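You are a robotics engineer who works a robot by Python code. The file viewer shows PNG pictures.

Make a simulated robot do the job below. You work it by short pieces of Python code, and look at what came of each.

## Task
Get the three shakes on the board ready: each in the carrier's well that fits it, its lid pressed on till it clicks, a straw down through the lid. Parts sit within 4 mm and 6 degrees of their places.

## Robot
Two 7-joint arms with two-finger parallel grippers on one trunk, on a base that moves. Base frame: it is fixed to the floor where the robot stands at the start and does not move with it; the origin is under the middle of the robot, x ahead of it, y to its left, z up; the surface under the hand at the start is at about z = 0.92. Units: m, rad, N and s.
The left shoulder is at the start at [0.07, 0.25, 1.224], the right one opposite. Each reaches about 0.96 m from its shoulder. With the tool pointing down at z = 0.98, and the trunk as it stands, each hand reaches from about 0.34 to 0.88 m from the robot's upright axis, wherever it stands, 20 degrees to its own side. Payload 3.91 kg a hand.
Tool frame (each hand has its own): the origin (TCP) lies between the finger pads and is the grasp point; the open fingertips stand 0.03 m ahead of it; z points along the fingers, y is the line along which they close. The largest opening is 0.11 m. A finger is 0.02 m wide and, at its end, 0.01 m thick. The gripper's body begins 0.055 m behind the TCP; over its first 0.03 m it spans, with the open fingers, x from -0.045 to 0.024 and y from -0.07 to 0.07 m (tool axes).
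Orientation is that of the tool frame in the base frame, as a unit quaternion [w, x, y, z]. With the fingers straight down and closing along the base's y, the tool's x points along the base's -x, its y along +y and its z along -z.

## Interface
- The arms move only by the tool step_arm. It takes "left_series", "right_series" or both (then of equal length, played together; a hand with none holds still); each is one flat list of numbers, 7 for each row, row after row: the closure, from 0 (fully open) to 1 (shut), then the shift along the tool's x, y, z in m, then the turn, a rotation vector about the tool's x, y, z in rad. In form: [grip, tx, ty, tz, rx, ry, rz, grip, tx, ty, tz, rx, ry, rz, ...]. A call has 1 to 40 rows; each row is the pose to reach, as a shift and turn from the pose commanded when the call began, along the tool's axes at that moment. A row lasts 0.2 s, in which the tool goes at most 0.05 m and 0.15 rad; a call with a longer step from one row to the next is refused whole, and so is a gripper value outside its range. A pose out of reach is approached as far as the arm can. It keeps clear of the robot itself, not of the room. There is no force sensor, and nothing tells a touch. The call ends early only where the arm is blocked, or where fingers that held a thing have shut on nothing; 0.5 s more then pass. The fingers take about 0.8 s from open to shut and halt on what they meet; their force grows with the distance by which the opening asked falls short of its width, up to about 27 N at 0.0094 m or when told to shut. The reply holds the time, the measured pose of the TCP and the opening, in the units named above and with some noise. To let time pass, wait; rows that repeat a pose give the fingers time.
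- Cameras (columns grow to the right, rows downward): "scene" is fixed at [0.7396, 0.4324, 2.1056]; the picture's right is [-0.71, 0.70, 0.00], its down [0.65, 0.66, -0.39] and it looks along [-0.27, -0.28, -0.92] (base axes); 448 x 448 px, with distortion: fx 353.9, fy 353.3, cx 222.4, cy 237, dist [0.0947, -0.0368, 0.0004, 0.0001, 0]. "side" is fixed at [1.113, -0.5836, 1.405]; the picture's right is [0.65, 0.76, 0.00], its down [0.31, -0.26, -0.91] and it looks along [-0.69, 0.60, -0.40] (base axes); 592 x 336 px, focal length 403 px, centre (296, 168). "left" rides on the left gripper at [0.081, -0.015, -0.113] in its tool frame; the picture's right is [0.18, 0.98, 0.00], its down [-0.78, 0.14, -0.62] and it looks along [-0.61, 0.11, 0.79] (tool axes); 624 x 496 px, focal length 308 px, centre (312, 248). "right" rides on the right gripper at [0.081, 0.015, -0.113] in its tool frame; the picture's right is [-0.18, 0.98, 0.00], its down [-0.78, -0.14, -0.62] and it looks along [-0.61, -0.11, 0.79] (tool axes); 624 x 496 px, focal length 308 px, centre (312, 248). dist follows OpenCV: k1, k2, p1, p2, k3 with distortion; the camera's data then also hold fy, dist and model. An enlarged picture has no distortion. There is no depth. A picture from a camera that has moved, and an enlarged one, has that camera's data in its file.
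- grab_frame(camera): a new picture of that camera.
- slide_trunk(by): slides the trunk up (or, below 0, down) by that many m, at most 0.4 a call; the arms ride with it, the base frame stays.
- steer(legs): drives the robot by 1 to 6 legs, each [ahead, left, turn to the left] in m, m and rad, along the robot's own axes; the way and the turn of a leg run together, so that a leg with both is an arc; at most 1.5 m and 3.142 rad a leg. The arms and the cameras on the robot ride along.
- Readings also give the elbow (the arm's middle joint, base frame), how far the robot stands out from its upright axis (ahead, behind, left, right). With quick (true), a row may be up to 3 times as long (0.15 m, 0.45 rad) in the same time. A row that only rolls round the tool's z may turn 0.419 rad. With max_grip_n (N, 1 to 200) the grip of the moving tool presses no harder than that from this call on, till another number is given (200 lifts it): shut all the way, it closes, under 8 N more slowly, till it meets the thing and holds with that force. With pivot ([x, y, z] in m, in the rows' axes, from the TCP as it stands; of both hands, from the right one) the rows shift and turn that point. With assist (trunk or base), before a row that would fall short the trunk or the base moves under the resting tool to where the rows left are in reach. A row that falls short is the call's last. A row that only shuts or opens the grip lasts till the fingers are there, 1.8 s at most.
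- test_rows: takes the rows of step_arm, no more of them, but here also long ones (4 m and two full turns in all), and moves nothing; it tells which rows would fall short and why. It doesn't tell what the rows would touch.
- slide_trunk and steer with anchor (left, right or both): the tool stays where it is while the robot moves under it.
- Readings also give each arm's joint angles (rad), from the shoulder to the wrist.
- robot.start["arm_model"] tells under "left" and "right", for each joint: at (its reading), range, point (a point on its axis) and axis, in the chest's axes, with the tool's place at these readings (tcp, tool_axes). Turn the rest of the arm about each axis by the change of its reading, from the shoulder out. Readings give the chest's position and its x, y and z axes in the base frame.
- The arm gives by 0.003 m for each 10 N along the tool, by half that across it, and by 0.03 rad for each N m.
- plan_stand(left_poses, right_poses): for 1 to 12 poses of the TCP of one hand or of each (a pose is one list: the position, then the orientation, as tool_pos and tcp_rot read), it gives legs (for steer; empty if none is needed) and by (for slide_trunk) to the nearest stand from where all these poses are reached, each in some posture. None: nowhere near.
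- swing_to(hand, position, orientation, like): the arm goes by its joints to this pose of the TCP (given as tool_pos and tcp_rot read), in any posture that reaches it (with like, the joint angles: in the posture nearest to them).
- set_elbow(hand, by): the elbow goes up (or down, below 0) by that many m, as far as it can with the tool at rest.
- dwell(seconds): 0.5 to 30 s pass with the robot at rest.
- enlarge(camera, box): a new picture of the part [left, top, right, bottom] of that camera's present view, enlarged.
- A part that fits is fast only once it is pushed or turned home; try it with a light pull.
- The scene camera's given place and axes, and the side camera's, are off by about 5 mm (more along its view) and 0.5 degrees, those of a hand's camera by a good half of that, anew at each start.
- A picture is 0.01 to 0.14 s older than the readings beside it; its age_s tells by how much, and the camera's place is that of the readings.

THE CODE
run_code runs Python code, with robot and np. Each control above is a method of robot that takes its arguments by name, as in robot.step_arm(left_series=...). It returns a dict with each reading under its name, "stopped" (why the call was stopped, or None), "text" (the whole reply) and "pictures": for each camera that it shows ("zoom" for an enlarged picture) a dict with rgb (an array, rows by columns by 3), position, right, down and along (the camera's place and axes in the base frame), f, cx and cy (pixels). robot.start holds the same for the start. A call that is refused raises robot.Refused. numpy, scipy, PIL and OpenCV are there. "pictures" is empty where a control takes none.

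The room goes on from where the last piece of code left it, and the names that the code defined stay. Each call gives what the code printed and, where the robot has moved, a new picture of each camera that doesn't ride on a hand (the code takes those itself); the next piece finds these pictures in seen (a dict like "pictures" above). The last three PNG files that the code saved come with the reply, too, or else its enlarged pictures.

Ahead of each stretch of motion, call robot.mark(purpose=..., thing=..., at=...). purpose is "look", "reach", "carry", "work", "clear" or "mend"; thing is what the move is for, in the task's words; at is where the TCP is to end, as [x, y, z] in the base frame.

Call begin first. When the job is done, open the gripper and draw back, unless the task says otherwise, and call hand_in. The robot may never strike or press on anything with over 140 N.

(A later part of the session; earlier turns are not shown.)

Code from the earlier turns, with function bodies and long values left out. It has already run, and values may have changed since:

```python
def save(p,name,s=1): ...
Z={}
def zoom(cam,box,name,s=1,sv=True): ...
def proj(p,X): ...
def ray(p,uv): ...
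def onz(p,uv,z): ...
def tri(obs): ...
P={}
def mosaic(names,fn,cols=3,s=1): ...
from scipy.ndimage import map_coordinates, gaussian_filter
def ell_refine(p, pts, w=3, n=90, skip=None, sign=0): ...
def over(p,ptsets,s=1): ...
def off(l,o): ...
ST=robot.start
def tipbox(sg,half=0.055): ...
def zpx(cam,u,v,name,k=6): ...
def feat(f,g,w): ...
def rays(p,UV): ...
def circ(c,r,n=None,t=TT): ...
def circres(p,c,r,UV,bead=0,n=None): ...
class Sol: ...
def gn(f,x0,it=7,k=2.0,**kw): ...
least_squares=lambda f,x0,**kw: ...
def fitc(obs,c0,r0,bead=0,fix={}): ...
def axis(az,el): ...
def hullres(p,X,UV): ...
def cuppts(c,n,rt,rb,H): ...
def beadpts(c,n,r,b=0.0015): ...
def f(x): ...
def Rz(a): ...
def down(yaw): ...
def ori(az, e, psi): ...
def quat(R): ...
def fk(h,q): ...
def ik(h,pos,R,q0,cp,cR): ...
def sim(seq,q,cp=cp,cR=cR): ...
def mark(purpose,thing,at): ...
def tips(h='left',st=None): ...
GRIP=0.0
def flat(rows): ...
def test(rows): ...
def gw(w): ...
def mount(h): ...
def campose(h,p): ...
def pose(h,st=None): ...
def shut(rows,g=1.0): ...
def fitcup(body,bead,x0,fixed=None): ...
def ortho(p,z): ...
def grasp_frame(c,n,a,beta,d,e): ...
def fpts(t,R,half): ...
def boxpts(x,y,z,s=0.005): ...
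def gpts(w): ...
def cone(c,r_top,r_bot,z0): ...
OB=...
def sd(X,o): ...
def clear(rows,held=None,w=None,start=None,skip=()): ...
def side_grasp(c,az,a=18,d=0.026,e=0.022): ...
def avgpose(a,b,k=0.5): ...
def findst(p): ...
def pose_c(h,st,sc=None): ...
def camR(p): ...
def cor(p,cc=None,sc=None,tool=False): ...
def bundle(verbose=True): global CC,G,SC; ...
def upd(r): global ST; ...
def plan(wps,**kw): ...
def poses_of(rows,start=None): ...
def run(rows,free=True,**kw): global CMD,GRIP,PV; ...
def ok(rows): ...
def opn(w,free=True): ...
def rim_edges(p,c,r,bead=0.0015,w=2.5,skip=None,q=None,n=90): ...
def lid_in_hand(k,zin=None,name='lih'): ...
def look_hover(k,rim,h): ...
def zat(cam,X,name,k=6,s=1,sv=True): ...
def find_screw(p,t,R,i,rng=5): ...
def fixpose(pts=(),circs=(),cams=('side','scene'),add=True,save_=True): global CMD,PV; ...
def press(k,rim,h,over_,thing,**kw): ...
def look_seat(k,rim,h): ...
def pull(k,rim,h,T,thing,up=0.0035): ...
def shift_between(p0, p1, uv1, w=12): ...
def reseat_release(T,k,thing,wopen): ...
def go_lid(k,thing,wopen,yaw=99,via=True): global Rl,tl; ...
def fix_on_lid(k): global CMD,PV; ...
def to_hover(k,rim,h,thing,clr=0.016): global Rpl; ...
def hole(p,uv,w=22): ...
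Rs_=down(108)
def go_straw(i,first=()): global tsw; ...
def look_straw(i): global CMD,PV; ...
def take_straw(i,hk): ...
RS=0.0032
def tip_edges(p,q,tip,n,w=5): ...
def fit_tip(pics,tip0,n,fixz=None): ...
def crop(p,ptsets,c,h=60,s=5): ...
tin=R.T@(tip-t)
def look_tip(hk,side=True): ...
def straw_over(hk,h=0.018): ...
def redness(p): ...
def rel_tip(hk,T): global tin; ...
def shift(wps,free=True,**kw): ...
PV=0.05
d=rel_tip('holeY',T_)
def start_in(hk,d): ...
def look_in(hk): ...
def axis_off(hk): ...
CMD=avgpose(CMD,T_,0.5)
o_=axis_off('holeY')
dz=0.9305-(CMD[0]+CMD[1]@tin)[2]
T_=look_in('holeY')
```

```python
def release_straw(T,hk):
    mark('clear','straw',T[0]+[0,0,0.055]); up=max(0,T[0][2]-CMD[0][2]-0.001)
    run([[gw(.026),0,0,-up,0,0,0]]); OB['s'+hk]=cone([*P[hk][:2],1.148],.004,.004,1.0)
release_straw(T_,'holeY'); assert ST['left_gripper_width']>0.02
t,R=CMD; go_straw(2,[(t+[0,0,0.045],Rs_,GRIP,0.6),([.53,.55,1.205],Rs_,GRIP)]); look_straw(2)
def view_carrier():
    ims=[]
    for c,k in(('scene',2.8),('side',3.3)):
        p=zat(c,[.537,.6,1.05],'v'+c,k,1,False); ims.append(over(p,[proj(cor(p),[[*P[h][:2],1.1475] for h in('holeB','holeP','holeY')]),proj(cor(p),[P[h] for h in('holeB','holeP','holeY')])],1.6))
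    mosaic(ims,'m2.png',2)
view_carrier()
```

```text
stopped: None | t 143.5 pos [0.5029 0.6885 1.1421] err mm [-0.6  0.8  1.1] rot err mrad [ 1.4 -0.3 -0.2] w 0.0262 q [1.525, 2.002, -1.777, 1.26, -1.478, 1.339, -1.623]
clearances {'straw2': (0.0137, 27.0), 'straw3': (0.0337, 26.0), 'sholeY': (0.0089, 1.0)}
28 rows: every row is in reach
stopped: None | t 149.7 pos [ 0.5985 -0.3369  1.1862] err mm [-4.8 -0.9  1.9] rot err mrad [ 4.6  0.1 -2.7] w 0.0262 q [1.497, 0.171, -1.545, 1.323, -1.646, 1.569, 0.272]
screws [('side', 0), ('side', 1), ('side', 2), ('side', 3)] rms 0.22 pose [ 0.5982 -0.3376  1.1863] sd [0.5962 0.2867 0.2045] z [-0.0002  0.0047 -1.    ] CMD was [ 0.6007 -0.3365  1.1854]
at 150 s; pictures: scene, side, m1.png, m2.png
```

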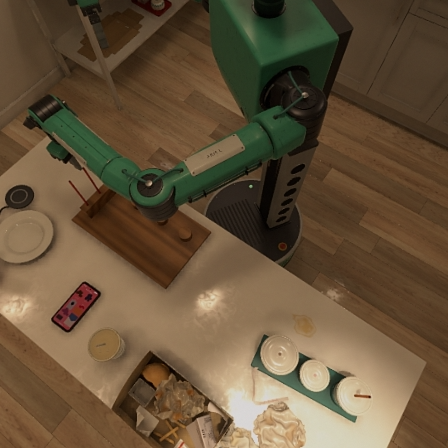

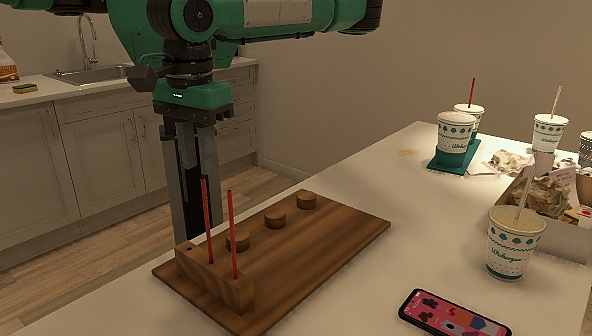

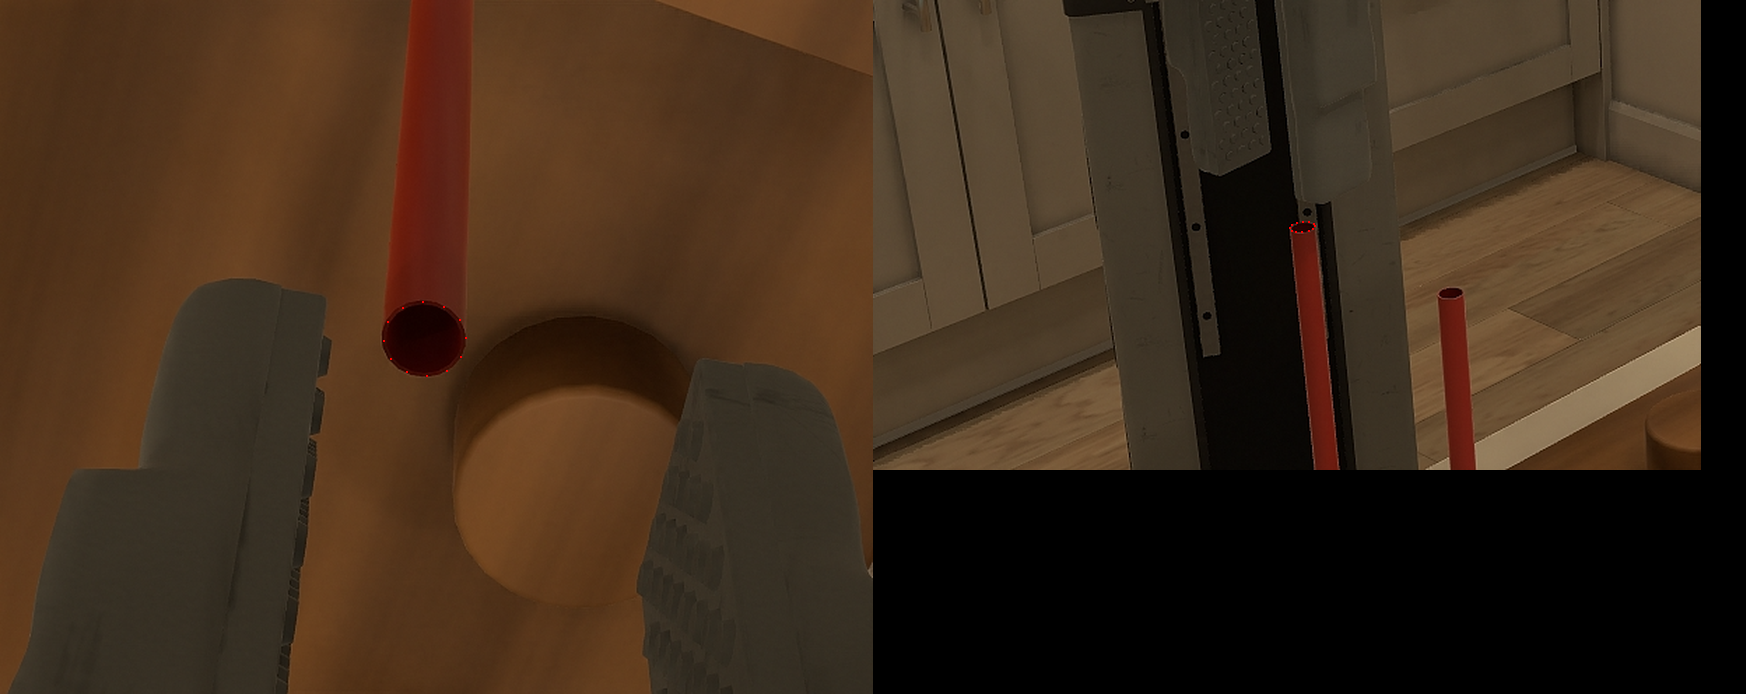

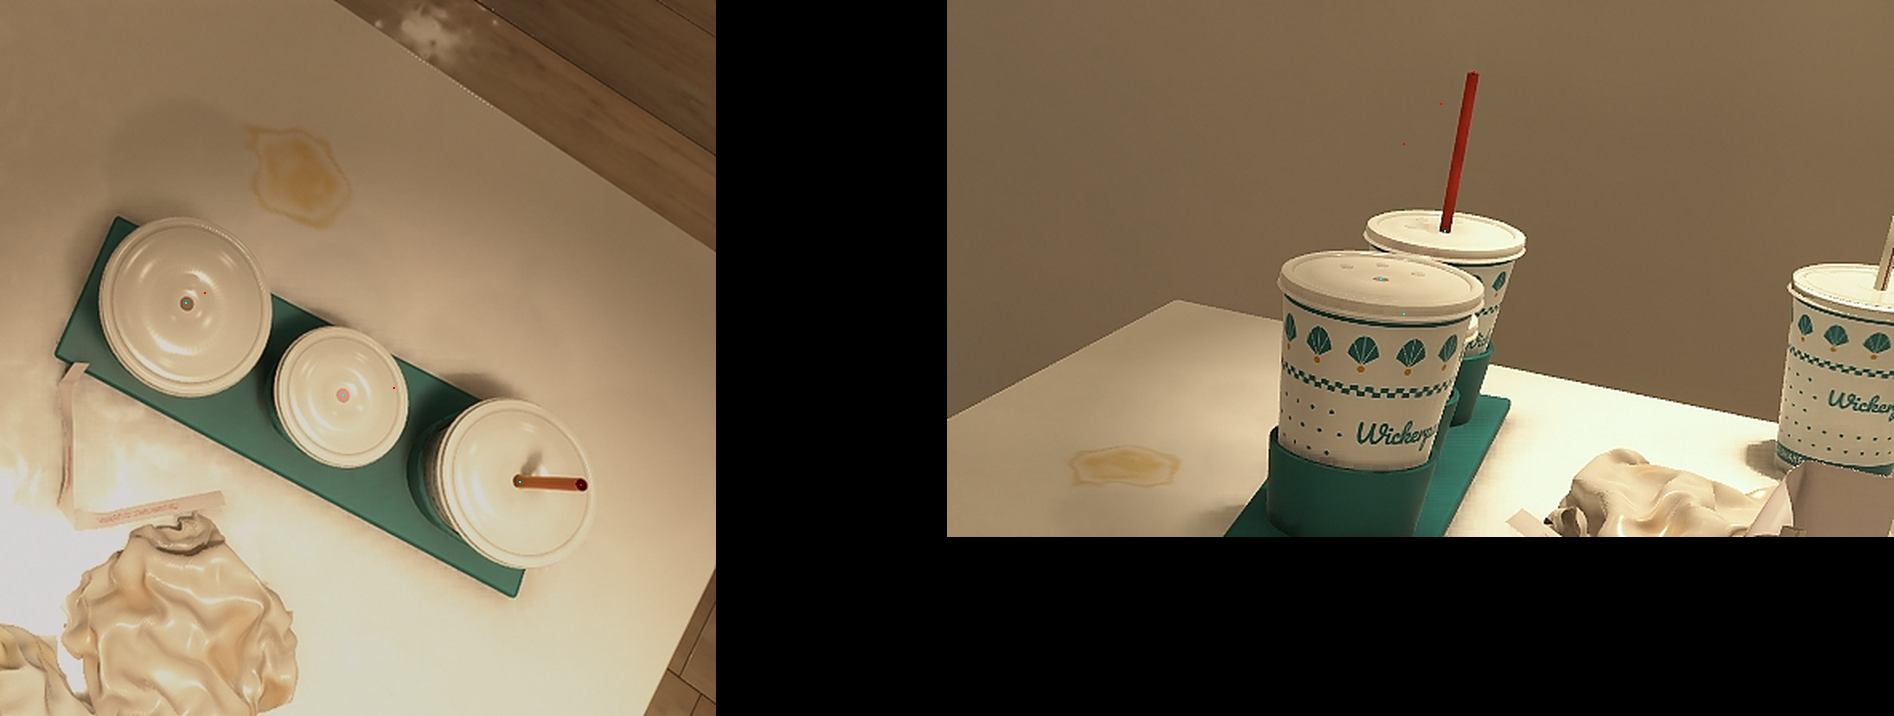

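```python
def take_straw(i,hk):
    global CMD,PV,tin
    run(plan([(tsw+[0,0,0.03],Rs_,GRIP,0.4),(tsw,Rs_,gw(.022),0.4)],ramp=3))
    T=fixpose(add=False,save_=False); e=T[0]-tsw; print('off mm',e*1000); assert np.abs(e[:2]).max()<0.004
    c=np.zeros(3)
    if np.linalg.norm(e[:2])>0.002: CMD=T; c=CMD[1].T@np.r_[-e[:2],0]
    run([[1,*c,0,0,0]],max_grip_n=12); assert 0.004<ST['left_gripper_width']<0.009
    OB.pop(f'straw{i}'); mark('carry','straw',P[hk]+[0,0,0.21])
    run(plan([(tsw+[0,0,0.08],Rs_,1,0.45)],ramp=4))
def measure_tip(i):
    global tin,CMD
    T=fixpose(add=False,save_=False); t,R=T; tip=t+R@tin
    pics=[zat(c,tip,c+'_tip',6,1,False) for c in('left','side')]
    mosaic([crop(p,[proj(cor(p),circ(tip,RS)[::20]),proj(cor(p),circ(P[f'straw{i}b'],.0043)[::20])],np.array(p['rgb'].shape[1::-1])/2,90,4) for p in pics],'m1.png',2); return T
take_straw(2,'holeP'); T_=measure_tip(2)
```

```text
stopped: None | t 151.6 pos [ 0.6036 -0.335   1.1369] err mm [0.2 1.  0.1] rot err mrad [-7.4  0.1 -2.8] w 0.023 q [1.433, 0.176, -1.578, 1.302, -1.696, 1.496, 0.251]
screws [('side', 0), ('side', 1), ('side', 2), ('side', 3)] rms 0.17 pose [ 0.6038 -0.3351  1.1364] sd [0.5726 0.283  0.2516] z [ 0.     -0.0073 -1.    ] CMD was [ 0.6034 -0.3358  1.1369]
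off mm [ 0.3783  0.8683 -0.3935]
stopped: None | t 153.2 pos [ 0.6041 -0.3352  1.1361] err mm [ 0.7  0.6 -0.8] rot err mrad [-3.2 -2.4 -2.8] w 0.0062 q [1.433, 0.175, -1.58, 1.299, -1.698, 1.496, 0.25]
stopped: None | t 154.9 pos [ 0.6041 -0.3355  1.2174] err mm [0.7 0.5 0.5] rot err mrad [ 0.5  2.9 -1.3] w 0.0062 q [1.536, 0.178, -1.518, 1.319, -1.616, 1.604, 0.26]
screws [('side', 0), ('side', 1), ('side', 2), ('side', 3)] rms 0.14 pose [ 0.604  -0.3356  1.2172] sd [0.5889 0.2876 0.1717] z [-0.0029  0.0005 -1.    ] CMD was [ 0.6035 -0.3359  1.217 ]
at 155 s; pictures: scene, side, m1.png
```

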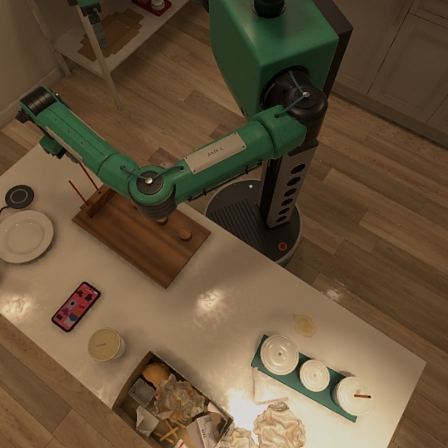

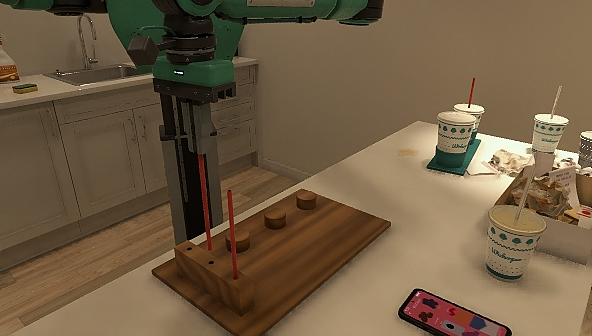

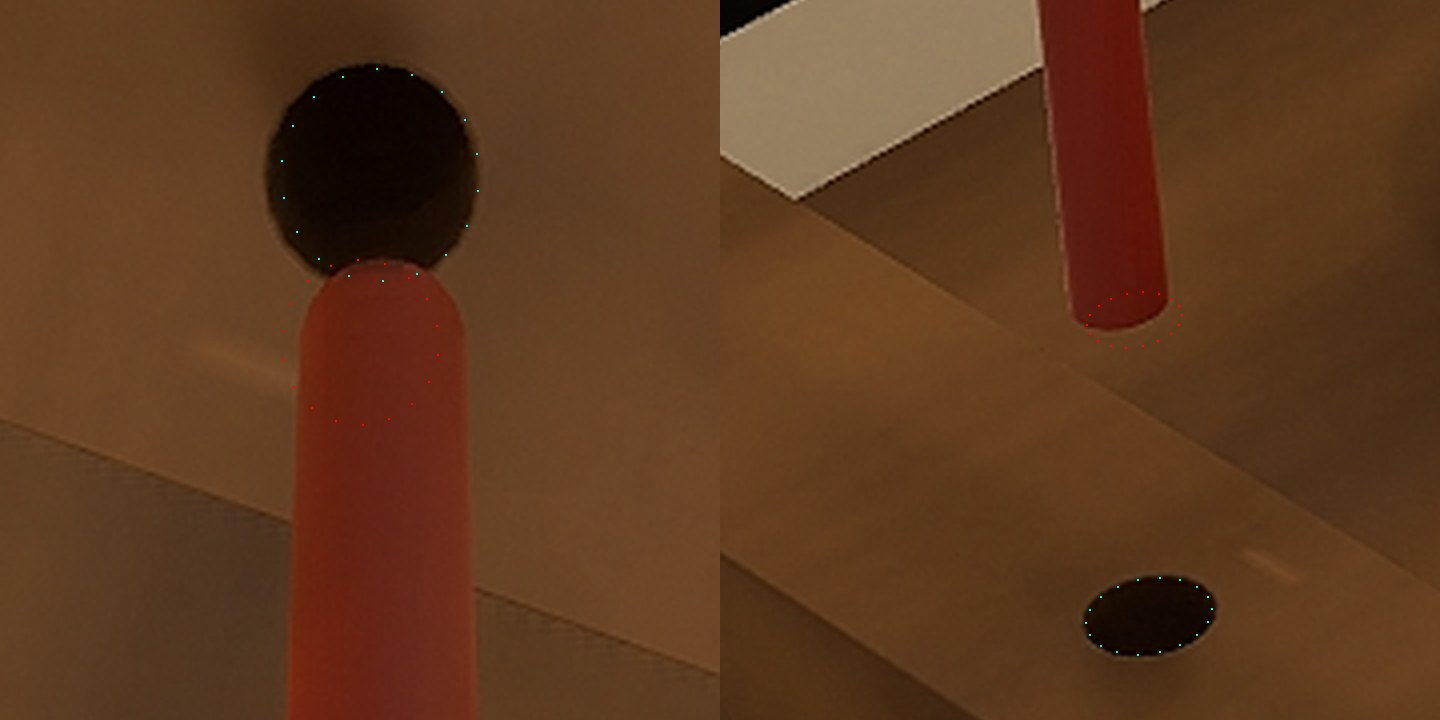

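```python
def refit_tip(T):
    global tin,CMD
    t,R=T; tip=t+R@tin
    for _ in range(2): tip,E=fit_tip([Z['left_tip'],Z['side_tip']],tip,-R[:,2])
    tin=R.T@(tip-t); print('tip in hand',tin); CMD=avgpose(CMD,T,0.6); assert np.abs(tin-[0,0,.2055]).max()<0.004
refit_tip(T_); straw_over('holeP'); T_=look_tip('holeP')
```

```text
tip [ 0.6032 -0.336   1.0132] rms 0.65 mean 0.48
tip [ 0.6032 -0.336   1.0132] rms 0.63 mean 0.47
tip in hand [0.0004 0.0004 0.204 ]
clearances {'pink': (0.0158, 30.0), 'brown': (0.0248, 23.5)}
31 rows: every row is in reach
stopped: None | t 162.2 pos [0.5372 0.5876 1.2417] err mm [ 0.5  0.7 -4.1] rot err mrad [-3.3  0.2 -2.6] w 0.0062 q [1.532, 2.016, -1.499, 1.55, -1.553, 1.607, -1.342]
screws [('side', 0), ('side', 1), ('side', 2), ('side', 3), ('scene', 3)] rms 0.09 pose [0.5369 0.5872 1.2416] sd [0.1936 0.2515 0.1729] z [-0.0002 -0.0033 -1.    ] CMD was [0.537  0.5873 1.2436]
tip-hole mm [ 0.0897 -0.4121 13.794 ] crop origins [array([251.6354, 172.1197]), array([238.3032, 118.6586])]
at 162 s; pictures: scene, side, m1.png
```

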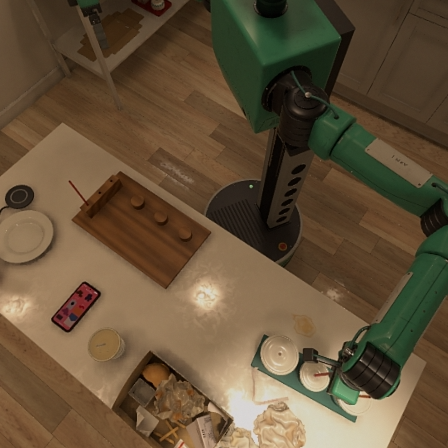

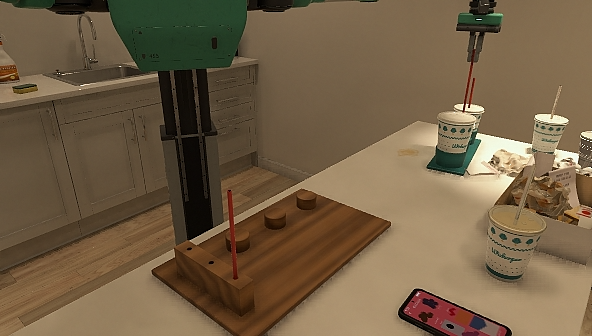

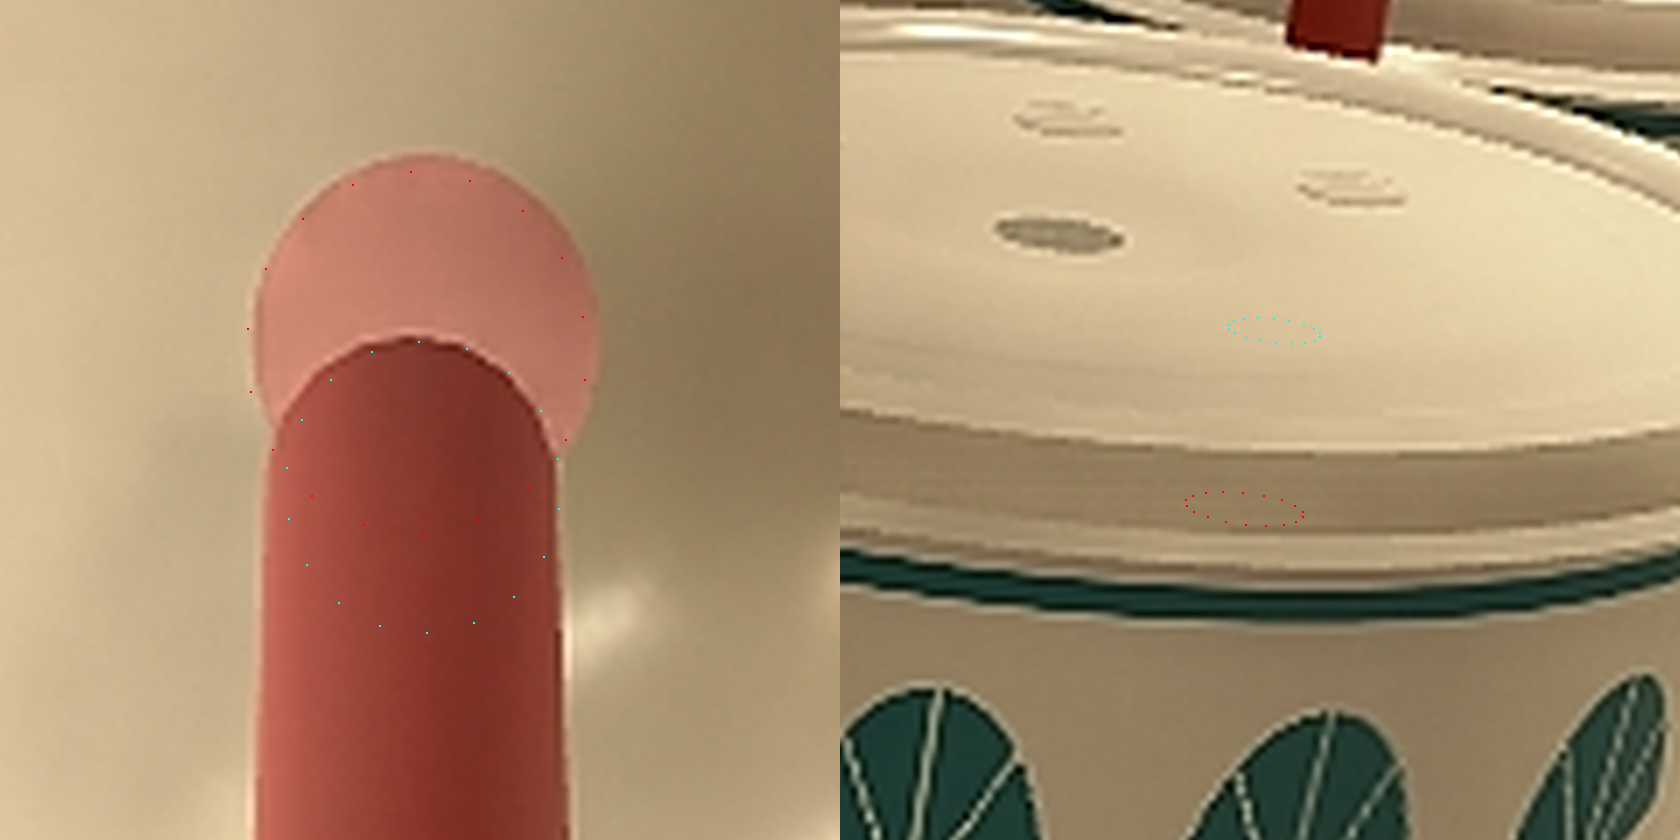

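```python
def rel_tip(hk,T):
    t,R=T; p=Z['left_tip']; q=cor(p); tip=t+R@tin
    tip,E=fit_tip([p],tip,-R[:,2],fixz=tip[2])
    a=gaussian_filter(p['rgb'].astype(float),(.7,.7,0)); g=(a[...,0]-a[...,1])/(a.sum(2)+10); c=P[hk].copy()
    S=np.vstack([circ(tip,RS),circ(tip-R[:,2]*.05,RS)])
    for w in(6,2.5):
        uv=proj(q,circ(c,.0042))[::4]; N=uv-uv.mean(0); N/=np.linalg.norm(N,axis=1)[:,None]; o=np.arange(-w,w+.01,.2); out=[]
        for e,nn in zip(uv,N):
            Q=e+o[:,None]*nn; free=hullres(q,S[::6],Q)>2.5
            d=-np.gradient(map_coordinates(g,[Q[:,1]-.5,Q[:,0]-.5],order=3,prefilter=False),.2)*free; i=d.argmax()
            if 0<i<len(o)-1 and free[i-1] and d[i]>0.006: out.append(Q[i])
        out=np.array(out); s=gn(lambda x:circres(q,np.r_[x,c[2]],.0042,out),c[:2],6); c[:2]=s.x
    d=tip-c; print('measured tip-hole mm',d*1000,'edge pts',len(out),'rms',s.fun.std().round(2),s.fun.mean().round(2))
    mosaic([crop(p,[out,E[0]],proj(q,(tip+c)/2)[0],50,6),crop(Z['side_tip'],[proj(cor(Z['side_tip']),circ(P[hk],.0042)[::20]),proj(cor(Z['side_tip']),circ(P[hk]+d,RS)[::20])],proj(cor(Z['side_tip']),c)[0],50,6)],'m1.png',2); return d
d=rel_tip('holeP',T_); assert np.abs(d[:2]-[.0005,0]).max()<0.0006
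CMD=T_; PV=0.05
shift([([-d[0],-d[1],-d[2]+0.003],0.12)]); T_=look_tip('holeP'); d=rel_tip('holeP',T_)
```

```text
tip [0.537  0.586  1.0376] rms 0.57 mean 0.61
measured tip-hole mm [ 0.501  -0.0852 13.7972] edge pts 59 rms 0.12 -0.05
stopped: None | t 163.1 pos [0.5366 0.5887 1.2309] err mm [0.2 1.4 0.1] rot err mrad [-0.4  1.  -0.4] w 0.0062 q [1.527, 2.018, -1.527, 1.55, -1.55, 1.574, -1.346]
screws [('side', 0), ('side', 1), ('side', 2), ('side', 3)] rms 0.13 pose [0.5364 0.5885 1.2297] sd [0.3492 0.6308 0.1849] z [-0.0012 -0.0035 -1.    ] CMD was [0.5364 0.5874 1.2308]
tip-hole mm [-0.5946  0.8347  1.9621] crop origins [array([251.6846, 184.1671]), array([240.2912, 108.2257])]
tip [0.5363 0.5873 1.0258] rms 0.59 mean 0.61
measured tip-hole mm [0.0546 0.7546 1.9651] edge pts 58 rms 0.16 -0.06
at 163 s; pictures: scene, side, m1.png
```

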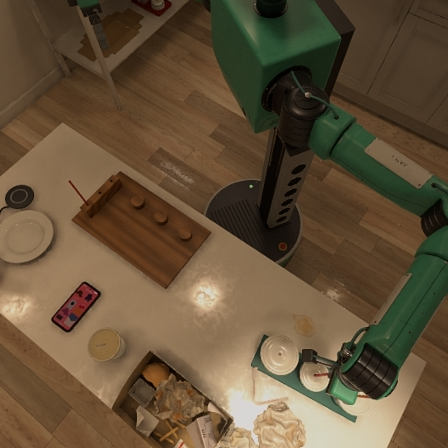

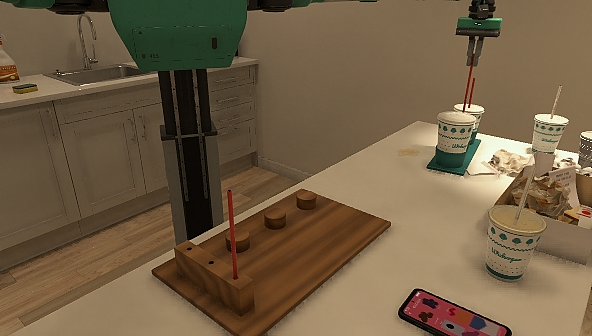

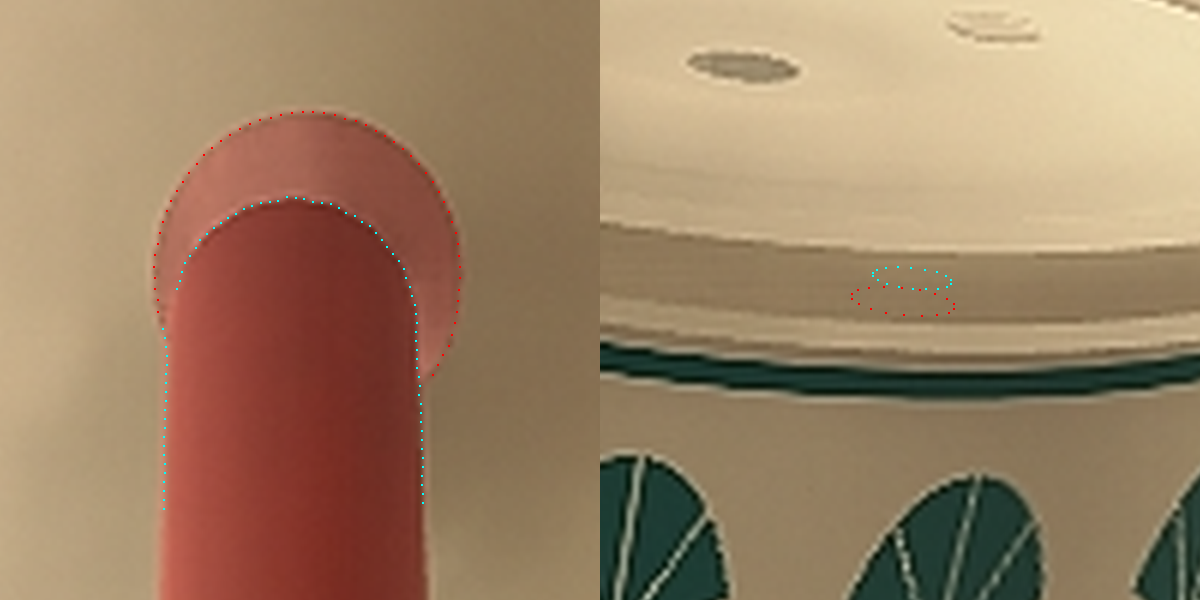

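```python
def look_in(hk):
    T=fixpose(add=False,save_=False); t,R=T; print('tip z if no slip',(t+R@tin)[2],'axis at hole mm',((t+(R@tin)*(P[hk][2]-t[2])/(R@tin)[2])-P[hk])*1000)
    a=zoom('left',[252,70,372,330],'lin',1,False); a['st']=ST; c=zat('left',P[hk],'lh',6,1,False); top=t+R@[0,0,tin[2]-0.21]
    mosaic([over(a,[proj(cor(a),circ(top,RS)[::30])],1.4),over(c,[],1.4)],'m1.png',2); return T
start_in('holeP',d*[.9,.9,1]); T_=look_in('holeP')
```

```text
stopped: None | t 164.5 pos [0.5364 0.5872 1.2174] err mm [0.1 0.4 0.5] rot err mrad [-0.9  1.1  0.6] w 0.0062 q [1.522, 2.018, -1.559, 1.553, -1.546, 1.538, -1.342]
screws [('side', 0), ('side', 1), ('side', 2), ('side', 3), ('scene', 1)] rms 0.33 pose [0.5361 0.5871 1.2165] sd [0.1934 0.2509 0.1796] z [-0.0012 -0.0041 -1.    ] CMD was [0.5364 0.5868 1.2169]
tip z if no slip 1.0125316253162882 axis at hole mm [-0.8703 -0.5798  0.    ]
at 165 s; pictures: scene, side, m1.png
```

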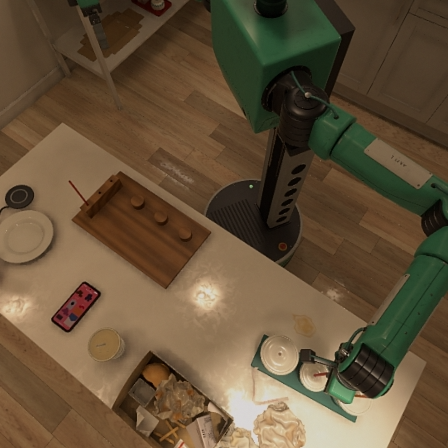

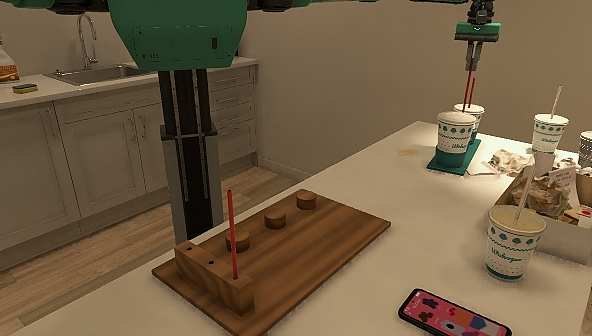

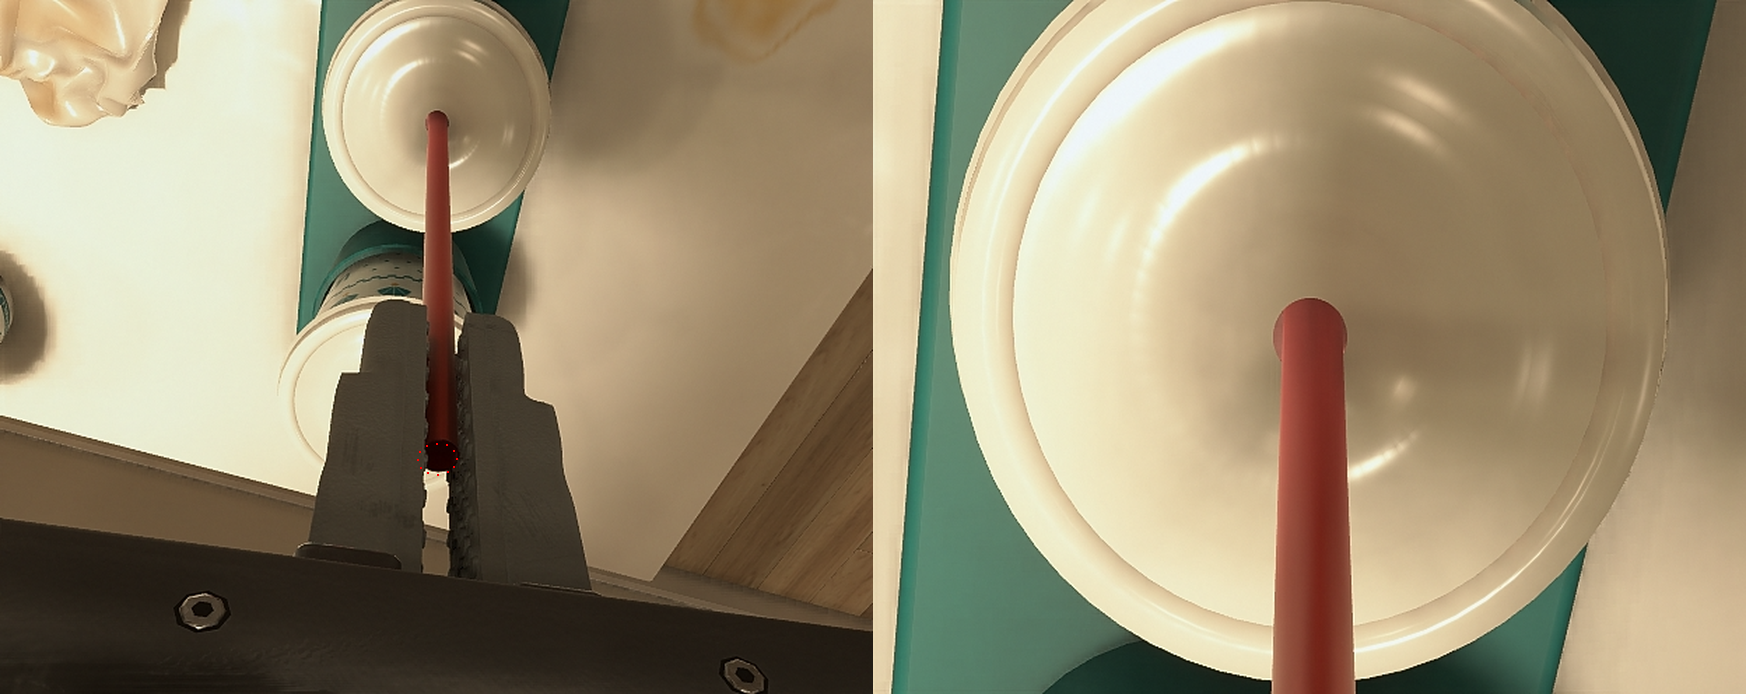

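```python
def push_home(T,hk,c=(0,0)):
    global CMD
    CMD=avgpose(CMD,T,0.6); ax=CMD[1]@tin; ax=ax/-ax[2]; L=(CMD[0]+CMD[1]@tin)[2]-0.9315; c=np.r_[c,0]
    rows=plan([(CMD[0]+c+ax*(L-0.02),CMD[1],1,0.35),(CMD[0]+c+ax*L,CMD[1],1,0.15)],ramp=4); clear(rows,None,0.006); run(rows,free=False)
push_home(T_,'holeP',(0.0003,0.0002)); T_=look_in('holeP')
```

```text
clearances {}
stopped: None | t 166.9 pos [0.5361 0.5866 1.1412] err mm [-0.2 -0.1  5.7] rot err mrad [ 2.4 -2.7  1.2] w 0.0063 q [1.539, 1.99, -1.768, 1.525, -1.545, 1.342, -1.346]
screws [('side', 0), ('side', 1), ('side', 2), ('side', 3)] rms 0.17 pose [0.5364 0.5867 1.1406] sd [0.3495 0.6243 0.2112] z [ 0.0019 -0.0014 -1.    ] CMD was [0.5363 0.5867 1.1355]
tip z if no slip 0.9366450656666978 axis at hole mm [-0.0233 -0.2217  0.    ]
at 167 s; pictures: scene, side, m1.png
```

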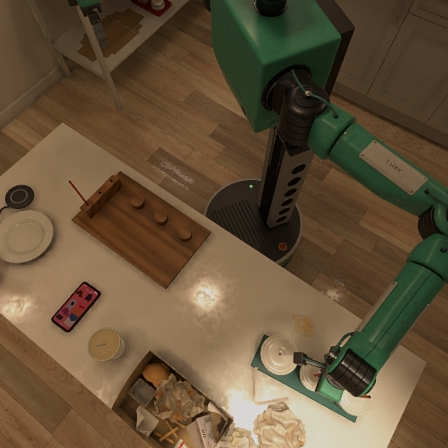

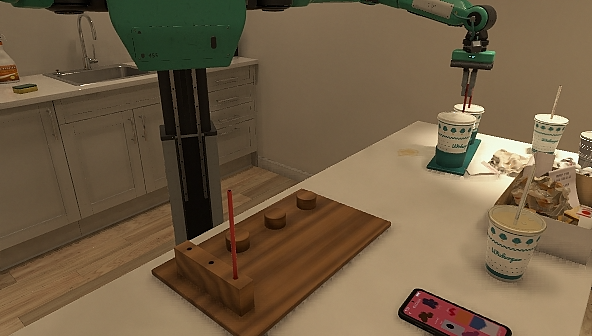

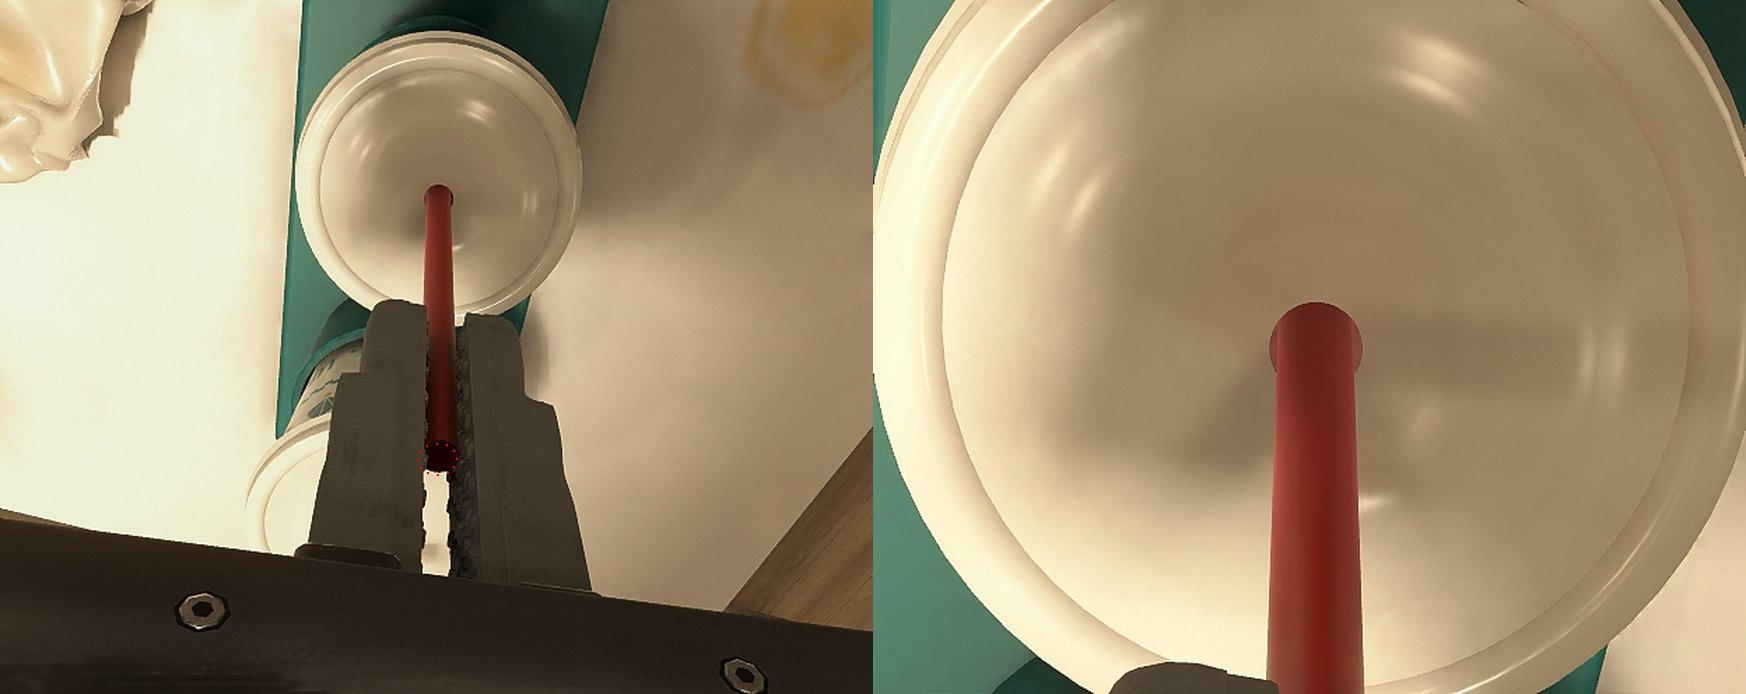

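```python
release_straw(T_,'holeP'); assert ST['left_gripper_width']>0.02
t,R=CMD; go_straw(3,[(t+[0,0,0.045],Rs_,GRIP,0.6),([.556,.45,1.203],Rs_,GRIP)]); look_straw(3); view_carrier()
```

```text
stopped: None | t 167.8 pos [0.5362 0.5869 1.1409] err mm [-0.1  0.2  1.3] rot err mrad [ 1.8 -0.6  1.6] w 0.026 q [1.538, 1.993, -1.765, 1.531, -1.546, 1.344, -1.344]
clearances {'straw3': (0.0137, 25.0), 'sholeP': (0.0085, 1.5)}
26 rows: every row is in reach
stopped: None | t 174.3 pos [ 0.6653 -0.3244  1.1837] err mm [ 2.7  1.9 -0.7] rot err mrad [-1.5 -2.3 -1.3] w 0.026 q [1.515, 0.176, -1.574, 1.147, -1.62, 1.532, 0.093]
screws [('side', 0), ('side', 1), ('side', 2), ('side', 3)] rms 0.13 pose [ 0.6651 -0.3241  1.1846] sd [0.5491 0.3142 0.2137] z [ 0.0024 -0.0016 -1.    ] CMD was [ 0.664  -0.3252  1.184 ]
at 174 s; pictures: scene, side, m1.png, m2.png
```

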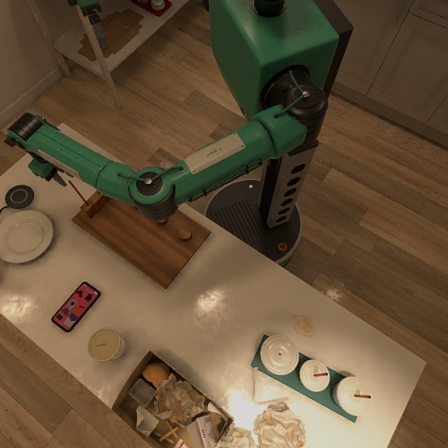

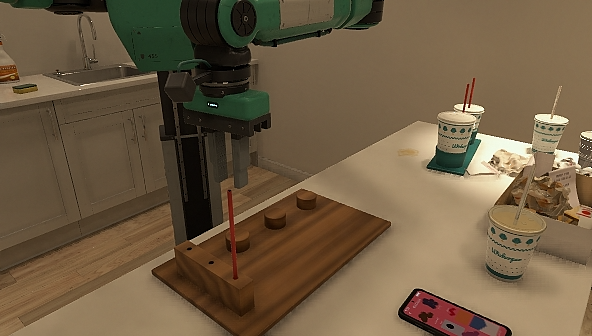

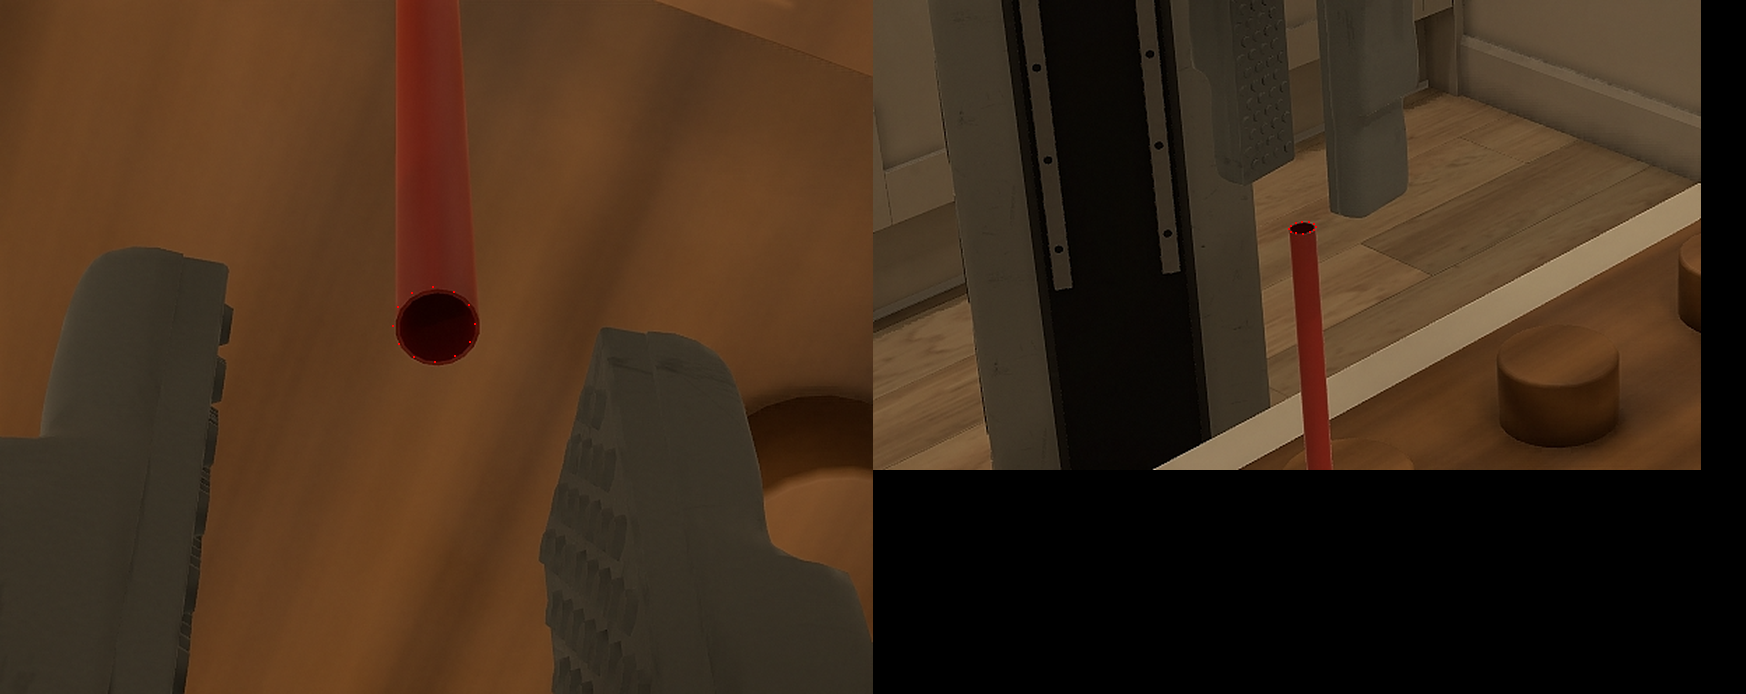

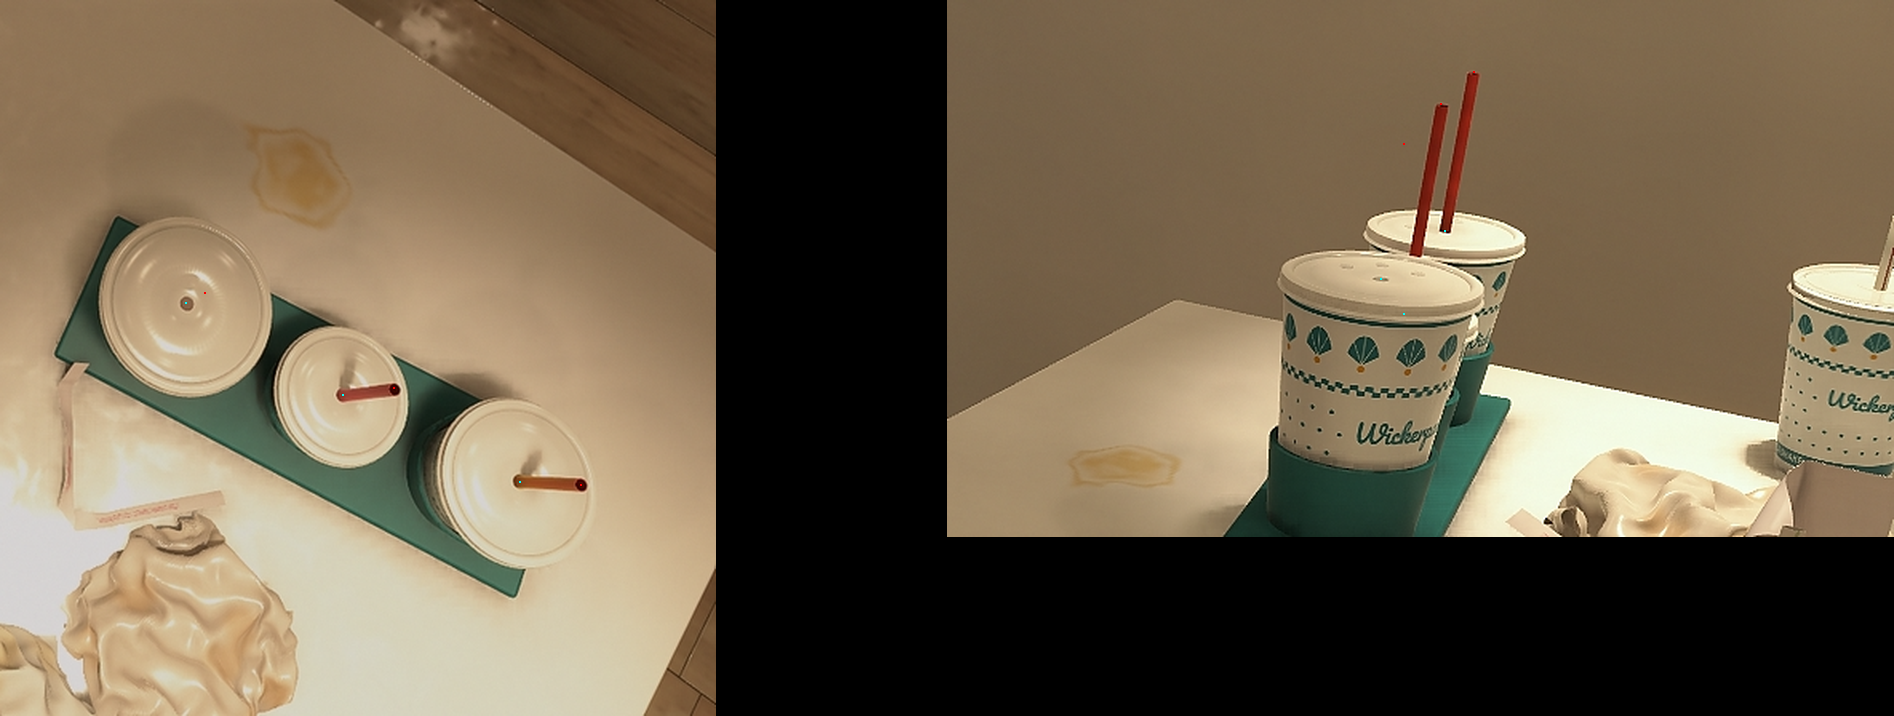

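```python
take_straw(3,'holeB'); T_=measure_tip(3); refit_tip(T_); straw_over('holeB'); T_=look_tip('holeB')
```

```text
stopped: None | t 175.4 pos [ 0.6621 -0.3264  1.1368] err mm [-0.5 -0.2 -0.1] rot err mrad [ 2.3 -1.3  3.6] w 0.0232 q [1.456, 0.162, -1.602, 1.122, -1.655, 1.477, 0.094]
screws [('side', 0), ('side', 1), ('side', 2), ('side', 3)] rms 0.12 pose [ 0.6619 -0.3262  1.1376] sd [0.5394 0.3052 0.2624] z [ 0.0015  0.0023 -1.    ] CMD was [ 0.6624 -0.3263  1.1369]
off mm [-0.6229 -0.0253  0.6662]
stopped: None | t 177.2 pos [ 0.6624 -0.3265  1.1368] err mm [-0.  -0.2 -0.1] rot err mrad [ 1.7 -2.8  3.9] w 0.0061 q [1.457, 0.162, -1.604, 1.124, -1.658, 1.473, 0.096]
stopped: None | t 178.8 pos [ 0.6616 -0.3288  1.2182] err mm [-0.9 -2.6  1.3] rot err mrad [ 2.6 -3.5  5. ] w 0.0061 q [1.559, 0.169, -1.553, 1.15, -1.595, 1.578, 0.108]
screws [('side', 0), ('side', 1), ('side', 2), ('side', 3)] rms 0.15 pose [ 0.6619 -0.3278  1.2184] sd [0.5666 0.3175 0.1784] z [ 0.0035  0.0025 -1.    ] CMD was [ 0.6623 -0.3268  1.2172]
tip [ 0.6625 -0.3263  1.0126] rms 0.76 mean 0.5
tip [ 0.6625 -0.3263  1.0126] rms 0.75 mean 0.52
tip in hand [-0.001  -0.0002  0.2058]
clearances {'brown': (0.0151, 25.0)}
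26 rows: every row is in reach
stopped: None | t 185.1 pos [0.5753 0.4773 1.2975] err mm [ 2.4 -1.2 -0.4] rot err mrad [-2.   4.1 -4.9] w 0.0061 q [1.689, 1.89, -1.45, 1.726, -1.571, 1.81, -1.047]
screws [('side', 0), ('side', 1), ('side', 2), ('side', 3)] rms 0.12 pose [0.5754 0.4773 1.2967] sd [0.3473 0.6232 0.1565] z [-0.0042 -0.0019 -1.    ] CMD was [0.5741 0.4779 1.2977]
tip-hole mm [ 1.6848 -1.5926 16.8088] crop origins [array([253.2019, 179.0121]), array([237.4251, 122.8577])]
at 185 s; pictures: scene, side, m1.png
```

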